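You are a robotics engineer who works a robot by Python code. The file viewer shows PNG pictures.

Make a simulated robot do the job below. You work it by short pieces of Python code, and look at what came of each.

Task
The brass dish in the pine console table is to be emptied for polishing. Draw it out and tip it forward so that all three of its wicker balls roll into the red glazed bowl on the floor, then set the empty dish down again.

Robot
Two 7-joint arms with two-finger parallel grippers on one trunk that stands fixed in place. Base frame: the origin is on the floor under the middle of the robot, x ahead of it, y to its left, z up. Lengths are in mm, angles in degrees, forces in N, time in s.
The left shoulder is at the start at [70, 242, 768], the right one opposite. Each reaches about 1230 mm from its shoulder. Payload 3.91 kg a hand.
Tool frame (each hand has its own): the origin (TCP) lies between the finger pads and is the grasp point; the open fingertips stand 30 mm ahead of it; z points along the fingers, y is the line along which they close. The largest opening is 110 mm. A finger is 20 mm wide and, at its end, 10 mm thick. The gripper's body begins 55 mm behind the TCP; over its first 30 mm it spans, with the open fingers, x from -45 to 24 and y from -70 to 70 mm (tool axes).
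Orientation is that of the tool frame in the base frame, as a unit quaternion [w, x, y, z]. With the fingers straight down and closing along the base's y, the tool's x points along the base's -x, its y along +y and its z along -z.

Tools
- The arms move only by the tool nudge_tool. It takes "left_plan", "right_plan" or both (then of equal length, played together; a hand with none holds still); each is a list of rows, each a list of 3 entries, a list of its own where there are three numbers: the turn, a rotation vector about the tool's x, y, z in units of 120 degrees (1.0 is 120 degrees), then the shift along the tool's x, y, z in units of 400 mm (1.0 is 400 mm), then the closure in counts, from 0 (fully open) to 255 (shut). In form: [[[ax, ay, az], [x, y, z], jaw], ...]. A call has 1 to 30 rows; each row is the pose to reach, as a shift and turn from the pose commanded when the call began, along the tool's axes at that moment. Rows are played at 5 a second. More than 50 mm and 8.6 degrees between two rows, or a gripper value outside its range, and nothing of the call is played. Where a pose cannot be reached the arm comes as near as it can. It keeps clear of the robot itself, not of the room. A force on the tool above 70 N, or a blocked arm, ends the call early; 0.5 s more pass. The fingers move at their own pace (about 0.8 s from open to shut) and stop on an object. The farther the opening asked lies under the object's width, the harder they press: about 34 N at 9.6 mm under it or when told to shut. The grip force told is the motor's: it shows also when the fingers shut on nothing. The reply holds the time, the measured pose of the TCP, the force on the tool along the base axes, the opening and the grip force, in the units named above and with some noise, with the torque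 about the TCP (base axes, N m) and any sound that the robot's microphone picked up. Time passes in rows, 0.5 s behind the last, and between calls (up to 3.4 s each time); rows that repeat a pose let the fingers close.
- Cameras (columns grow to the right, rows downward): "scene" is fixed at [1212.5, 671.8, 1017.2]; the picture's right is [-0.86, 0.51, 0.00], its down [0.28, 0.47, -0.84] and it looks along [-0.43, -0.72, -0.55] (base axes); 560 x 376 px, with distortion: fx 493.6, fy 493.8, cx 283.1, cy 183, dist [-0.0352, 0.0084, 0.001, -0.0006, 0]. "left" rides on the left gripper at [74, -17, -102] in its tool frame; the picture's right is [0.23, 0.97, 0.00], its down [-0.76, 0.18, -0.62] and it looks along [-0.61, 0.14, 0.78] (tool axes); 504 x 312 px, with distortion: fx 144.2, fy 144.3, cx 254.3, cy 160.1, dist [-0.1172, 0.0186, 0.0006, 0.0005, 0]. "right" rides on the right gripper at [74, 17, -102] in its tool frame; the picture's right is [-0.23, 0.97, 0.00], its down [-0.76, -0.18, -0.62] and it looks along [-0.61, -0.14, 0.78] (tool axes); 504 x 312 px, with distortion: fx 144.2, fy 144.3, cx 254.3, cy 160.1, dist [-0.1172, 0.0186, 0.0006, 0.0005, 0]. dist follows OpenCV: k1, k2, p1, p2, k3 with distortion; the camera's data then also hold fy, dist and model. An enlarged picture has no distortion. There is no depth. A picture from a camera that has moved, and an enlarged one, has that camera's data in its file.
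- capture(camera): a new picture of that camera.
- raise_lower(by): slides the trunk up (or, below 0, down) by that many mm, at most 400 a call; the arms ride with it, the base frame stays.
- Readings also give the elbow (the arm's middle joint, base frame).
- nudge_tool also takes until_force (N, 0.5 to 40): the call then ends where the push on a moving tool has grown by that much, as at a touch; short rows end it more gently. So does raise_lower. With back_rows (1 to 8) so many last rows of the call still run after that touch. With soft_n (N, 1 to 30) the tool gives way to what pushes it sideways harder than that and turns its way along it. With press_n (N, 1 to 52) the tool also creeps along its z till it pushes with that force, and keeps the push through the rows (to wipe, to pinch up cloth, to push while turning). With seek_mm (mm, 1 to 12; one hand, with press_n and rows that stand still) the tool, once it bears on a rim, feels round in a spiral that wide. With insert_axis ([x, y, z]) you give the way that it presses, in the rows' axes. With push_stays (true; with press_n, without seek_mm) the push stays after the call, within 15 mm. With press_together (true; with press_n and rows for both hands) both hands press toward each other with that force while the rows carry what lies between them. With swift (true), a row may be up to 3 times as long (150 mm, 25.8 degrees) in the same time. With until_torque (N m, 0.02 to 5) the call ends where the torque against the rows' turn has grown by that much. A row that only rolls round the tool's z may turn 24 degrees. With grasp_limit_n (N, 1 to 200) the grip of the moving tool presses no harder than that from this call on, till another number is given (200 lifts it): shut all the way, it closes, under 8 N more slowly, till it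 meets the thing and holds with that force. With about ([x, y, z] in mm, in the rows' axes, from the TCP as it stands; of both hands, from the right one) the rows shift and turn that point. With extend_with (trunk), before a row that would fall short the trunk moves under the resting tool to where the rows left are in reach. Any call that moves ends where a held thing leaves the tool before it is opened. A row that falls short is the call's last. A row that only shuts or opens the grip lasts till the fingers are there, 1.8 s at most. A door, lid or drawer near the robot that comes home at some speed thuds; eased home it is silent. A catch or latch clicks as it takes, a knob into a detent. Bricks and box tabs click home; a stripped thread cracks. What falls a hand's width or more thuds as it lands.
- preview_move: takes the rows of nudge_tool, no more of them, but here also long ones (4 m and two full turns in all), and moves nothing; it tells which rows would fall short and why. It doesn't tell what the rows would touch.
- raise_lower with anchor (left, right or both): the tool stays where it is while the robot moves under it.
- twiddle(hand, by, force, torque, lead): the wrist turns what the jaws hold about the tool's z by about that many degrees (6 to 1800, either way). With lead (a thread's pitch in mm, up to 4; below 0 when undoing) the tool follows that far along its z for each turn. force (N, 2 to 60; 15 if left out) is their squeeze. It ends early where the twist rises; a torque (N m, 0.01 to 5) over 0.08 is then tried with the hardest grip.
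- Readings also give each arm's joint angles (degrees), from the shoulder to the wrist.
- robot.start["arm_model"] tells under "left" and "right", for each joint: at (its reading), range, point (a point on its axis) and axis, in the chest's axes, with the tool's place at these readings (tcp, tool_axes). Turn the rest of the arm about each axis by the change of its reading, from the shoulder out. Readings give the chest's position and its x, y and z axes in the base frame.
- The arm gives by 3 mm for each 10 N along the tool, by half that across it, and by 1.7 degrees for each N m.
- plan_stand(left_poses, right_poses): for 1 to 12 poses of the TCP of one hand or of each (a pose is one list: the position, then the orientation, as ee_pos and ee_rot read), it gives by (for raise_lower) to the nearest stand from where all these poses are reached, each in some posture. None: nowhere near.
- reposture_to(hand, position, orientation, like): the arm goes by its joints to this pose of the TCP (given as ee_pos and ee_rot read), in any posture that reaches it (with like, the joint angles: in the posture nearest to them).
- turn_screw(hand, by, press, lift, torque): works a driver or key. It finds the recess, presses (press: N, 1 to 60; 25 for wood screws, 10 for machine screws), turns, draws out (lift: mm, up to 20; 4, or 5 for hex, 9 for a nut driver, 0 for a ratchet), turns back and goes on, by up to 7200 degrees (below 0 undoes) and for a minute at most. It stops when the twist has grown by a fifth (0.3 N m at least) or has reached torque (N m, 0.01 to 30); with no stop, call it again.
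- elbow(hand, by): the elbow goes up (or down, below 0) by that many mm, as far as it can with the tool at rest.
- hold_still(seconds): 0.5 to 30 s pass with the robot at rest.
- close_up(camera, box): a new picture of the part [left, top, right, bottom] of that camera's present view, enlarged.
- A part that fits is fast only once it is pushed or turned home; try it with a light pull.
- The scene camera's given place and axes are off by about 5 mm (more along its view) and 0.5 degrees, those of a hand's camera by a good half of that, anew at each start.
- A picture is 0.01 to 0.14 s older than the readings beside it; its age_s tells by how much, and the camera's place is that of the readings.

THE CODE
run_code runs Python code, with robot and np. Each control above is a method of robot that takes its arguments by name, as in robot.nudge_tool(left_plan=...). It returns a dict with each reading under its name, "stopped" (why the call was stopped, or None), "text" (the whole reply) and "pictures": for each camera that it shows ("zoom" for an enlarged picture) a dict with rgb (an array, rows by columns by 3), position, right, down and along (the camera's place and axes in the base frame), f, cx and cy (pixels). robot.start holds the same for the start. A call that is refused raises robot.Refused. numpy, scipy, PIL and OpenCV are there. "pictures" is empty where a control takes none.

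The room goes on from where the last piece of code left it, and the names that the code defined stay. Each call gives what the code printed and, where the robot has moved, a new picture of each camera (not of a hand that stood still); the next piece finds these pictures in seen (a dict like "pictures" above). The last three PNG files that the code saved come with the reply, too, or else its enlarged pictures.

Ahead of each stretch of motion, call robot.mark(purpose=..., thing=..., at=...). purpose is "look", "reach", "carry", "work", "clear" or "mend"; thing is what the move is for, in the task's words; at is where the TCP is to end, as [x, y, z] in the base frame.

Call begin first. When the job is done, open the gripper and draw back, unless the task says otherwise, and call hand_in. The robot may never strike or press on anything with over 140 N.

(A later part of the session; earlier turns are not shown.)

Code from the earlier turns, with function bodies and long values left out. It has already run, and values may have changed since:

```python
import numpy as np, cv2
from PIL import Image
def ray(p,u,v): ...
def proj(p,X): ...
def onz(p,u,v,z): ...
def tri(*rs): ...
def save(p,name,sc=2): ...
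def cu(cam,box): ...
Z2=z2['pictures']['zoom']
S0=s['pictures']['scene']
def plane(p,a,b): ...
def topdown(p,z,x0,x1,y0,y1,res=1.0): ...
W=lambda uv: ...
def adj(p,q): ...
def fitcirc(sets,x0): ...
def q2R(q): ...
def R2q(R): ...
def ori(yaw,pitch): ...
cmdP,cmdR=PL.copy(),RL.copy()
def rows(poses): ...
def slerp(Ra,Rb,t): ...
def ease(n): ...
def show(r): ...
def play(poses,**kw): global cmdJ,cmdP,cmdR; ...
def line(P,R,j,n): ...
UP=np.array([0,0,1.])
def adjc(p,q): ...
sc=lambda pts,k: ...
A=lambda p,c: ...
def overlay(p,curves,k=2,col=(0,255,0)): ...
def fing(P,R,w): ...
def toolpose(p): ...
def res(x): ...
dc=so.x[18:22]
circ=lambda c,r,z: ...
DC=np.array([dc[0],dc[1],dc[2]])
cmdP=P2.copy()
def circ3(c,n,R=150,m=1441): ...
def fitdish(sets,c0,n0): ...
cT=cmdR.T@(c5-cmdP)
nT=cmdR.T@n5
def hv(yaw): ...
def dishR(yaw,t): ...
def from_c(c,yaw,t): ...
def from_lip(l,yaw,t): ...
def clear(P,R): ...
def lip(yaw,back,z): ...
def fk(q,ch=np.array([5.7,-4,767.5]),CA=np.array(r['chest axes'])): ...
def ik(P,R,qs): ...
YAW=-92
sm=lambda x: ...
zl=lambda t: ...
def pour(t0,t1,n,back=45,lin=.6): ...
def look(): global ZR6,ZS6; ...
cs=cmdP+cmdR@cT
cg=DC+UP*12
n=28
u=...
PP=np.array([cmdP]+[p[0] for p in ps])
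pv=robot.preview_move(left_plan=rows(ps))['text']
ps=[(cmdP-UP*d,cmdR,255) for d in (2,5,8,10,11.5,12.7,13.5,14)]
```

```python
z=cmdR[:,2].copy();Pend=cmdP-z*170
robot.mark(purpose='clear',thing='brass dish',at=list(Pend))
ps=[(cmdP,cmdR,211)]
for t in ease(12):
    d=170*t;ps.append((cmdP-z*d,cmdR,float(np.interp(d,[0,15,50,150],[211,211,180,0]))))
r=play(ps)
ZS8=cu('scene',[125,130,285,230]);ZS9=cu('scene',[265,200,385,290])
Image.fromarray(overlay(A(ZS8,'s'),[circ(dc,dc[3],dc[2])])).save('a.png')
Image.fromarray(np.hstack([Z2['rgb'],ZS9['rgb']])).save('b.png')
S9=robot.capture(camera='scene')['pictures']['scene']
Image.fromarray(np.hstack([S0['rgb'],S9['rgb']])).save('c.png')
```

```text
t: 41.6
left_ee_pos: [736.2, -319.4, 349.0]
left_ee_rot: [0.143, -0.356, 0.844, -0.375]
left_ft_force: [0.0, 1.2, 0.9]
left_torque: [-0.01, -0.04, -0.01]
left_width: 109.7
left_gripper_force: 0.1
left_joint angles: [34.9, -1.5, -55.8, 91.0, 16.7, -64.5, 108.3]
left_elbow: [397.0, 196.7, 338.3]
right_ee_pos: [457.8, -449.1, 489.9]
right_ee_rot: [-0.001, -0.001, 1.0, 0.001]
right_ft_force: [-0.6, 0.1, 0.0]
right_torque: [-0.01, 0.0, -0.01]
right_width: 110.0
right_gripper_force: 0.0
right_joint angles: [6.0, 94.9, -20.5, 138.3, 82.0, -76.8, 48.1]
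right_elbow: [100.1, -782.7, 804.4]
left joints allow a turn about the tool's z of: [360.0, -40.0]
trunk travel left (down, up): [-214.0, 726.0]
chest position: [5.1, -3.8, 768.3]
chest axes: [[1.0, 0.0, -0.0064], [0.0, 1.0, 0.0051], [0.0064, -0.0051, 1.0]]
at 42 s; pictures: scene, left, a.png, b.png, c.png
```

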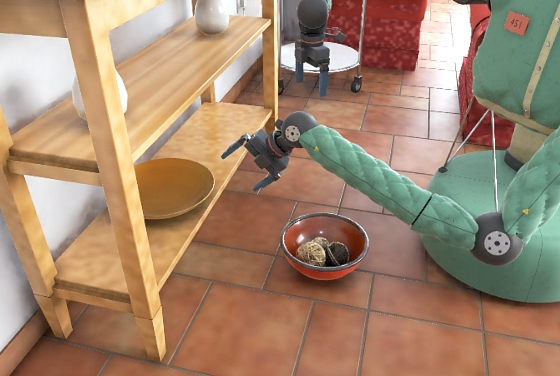

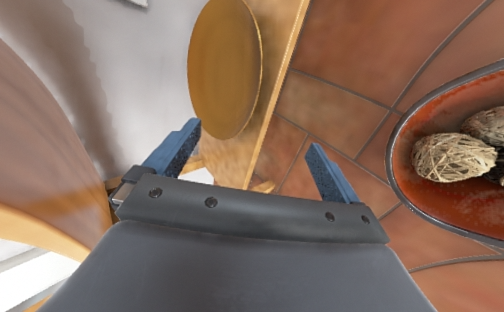

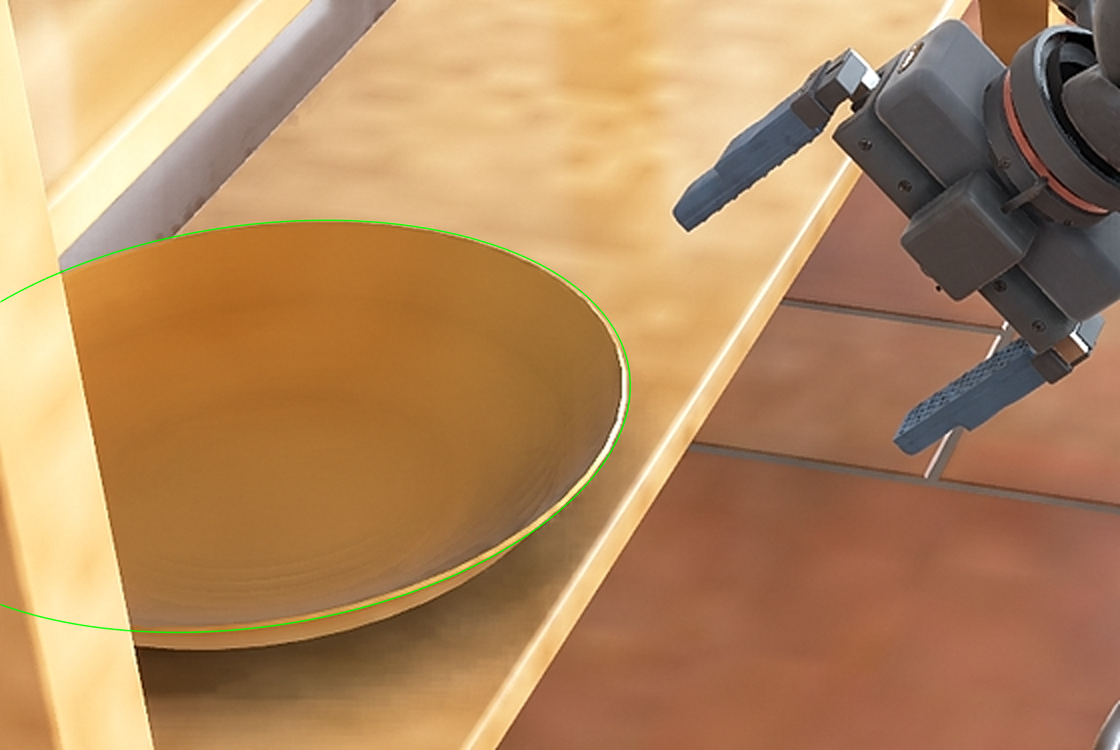

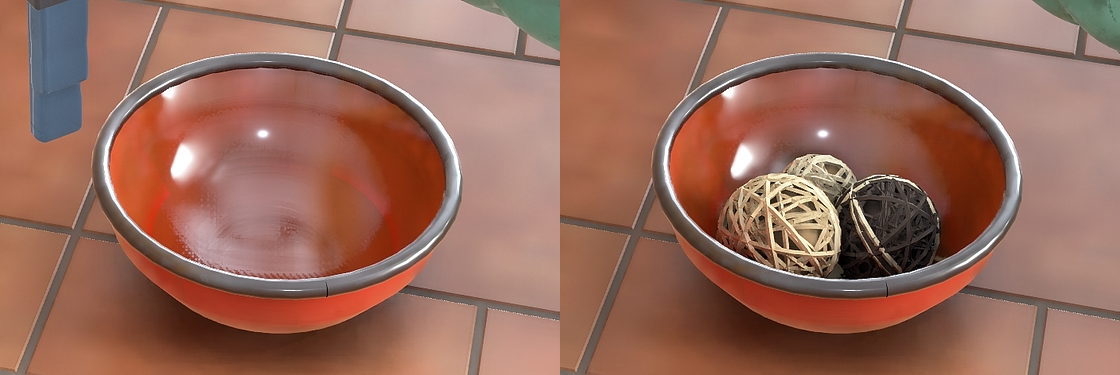

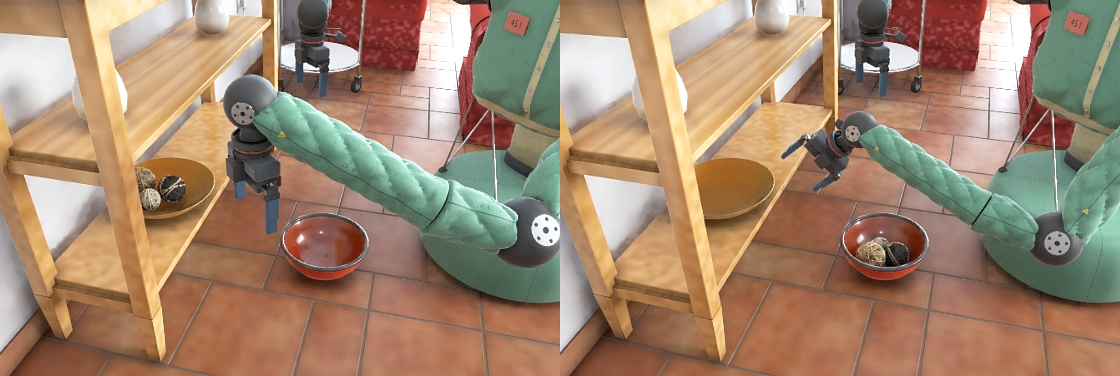

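Request:
hand_in()

```text
Handed in.
```

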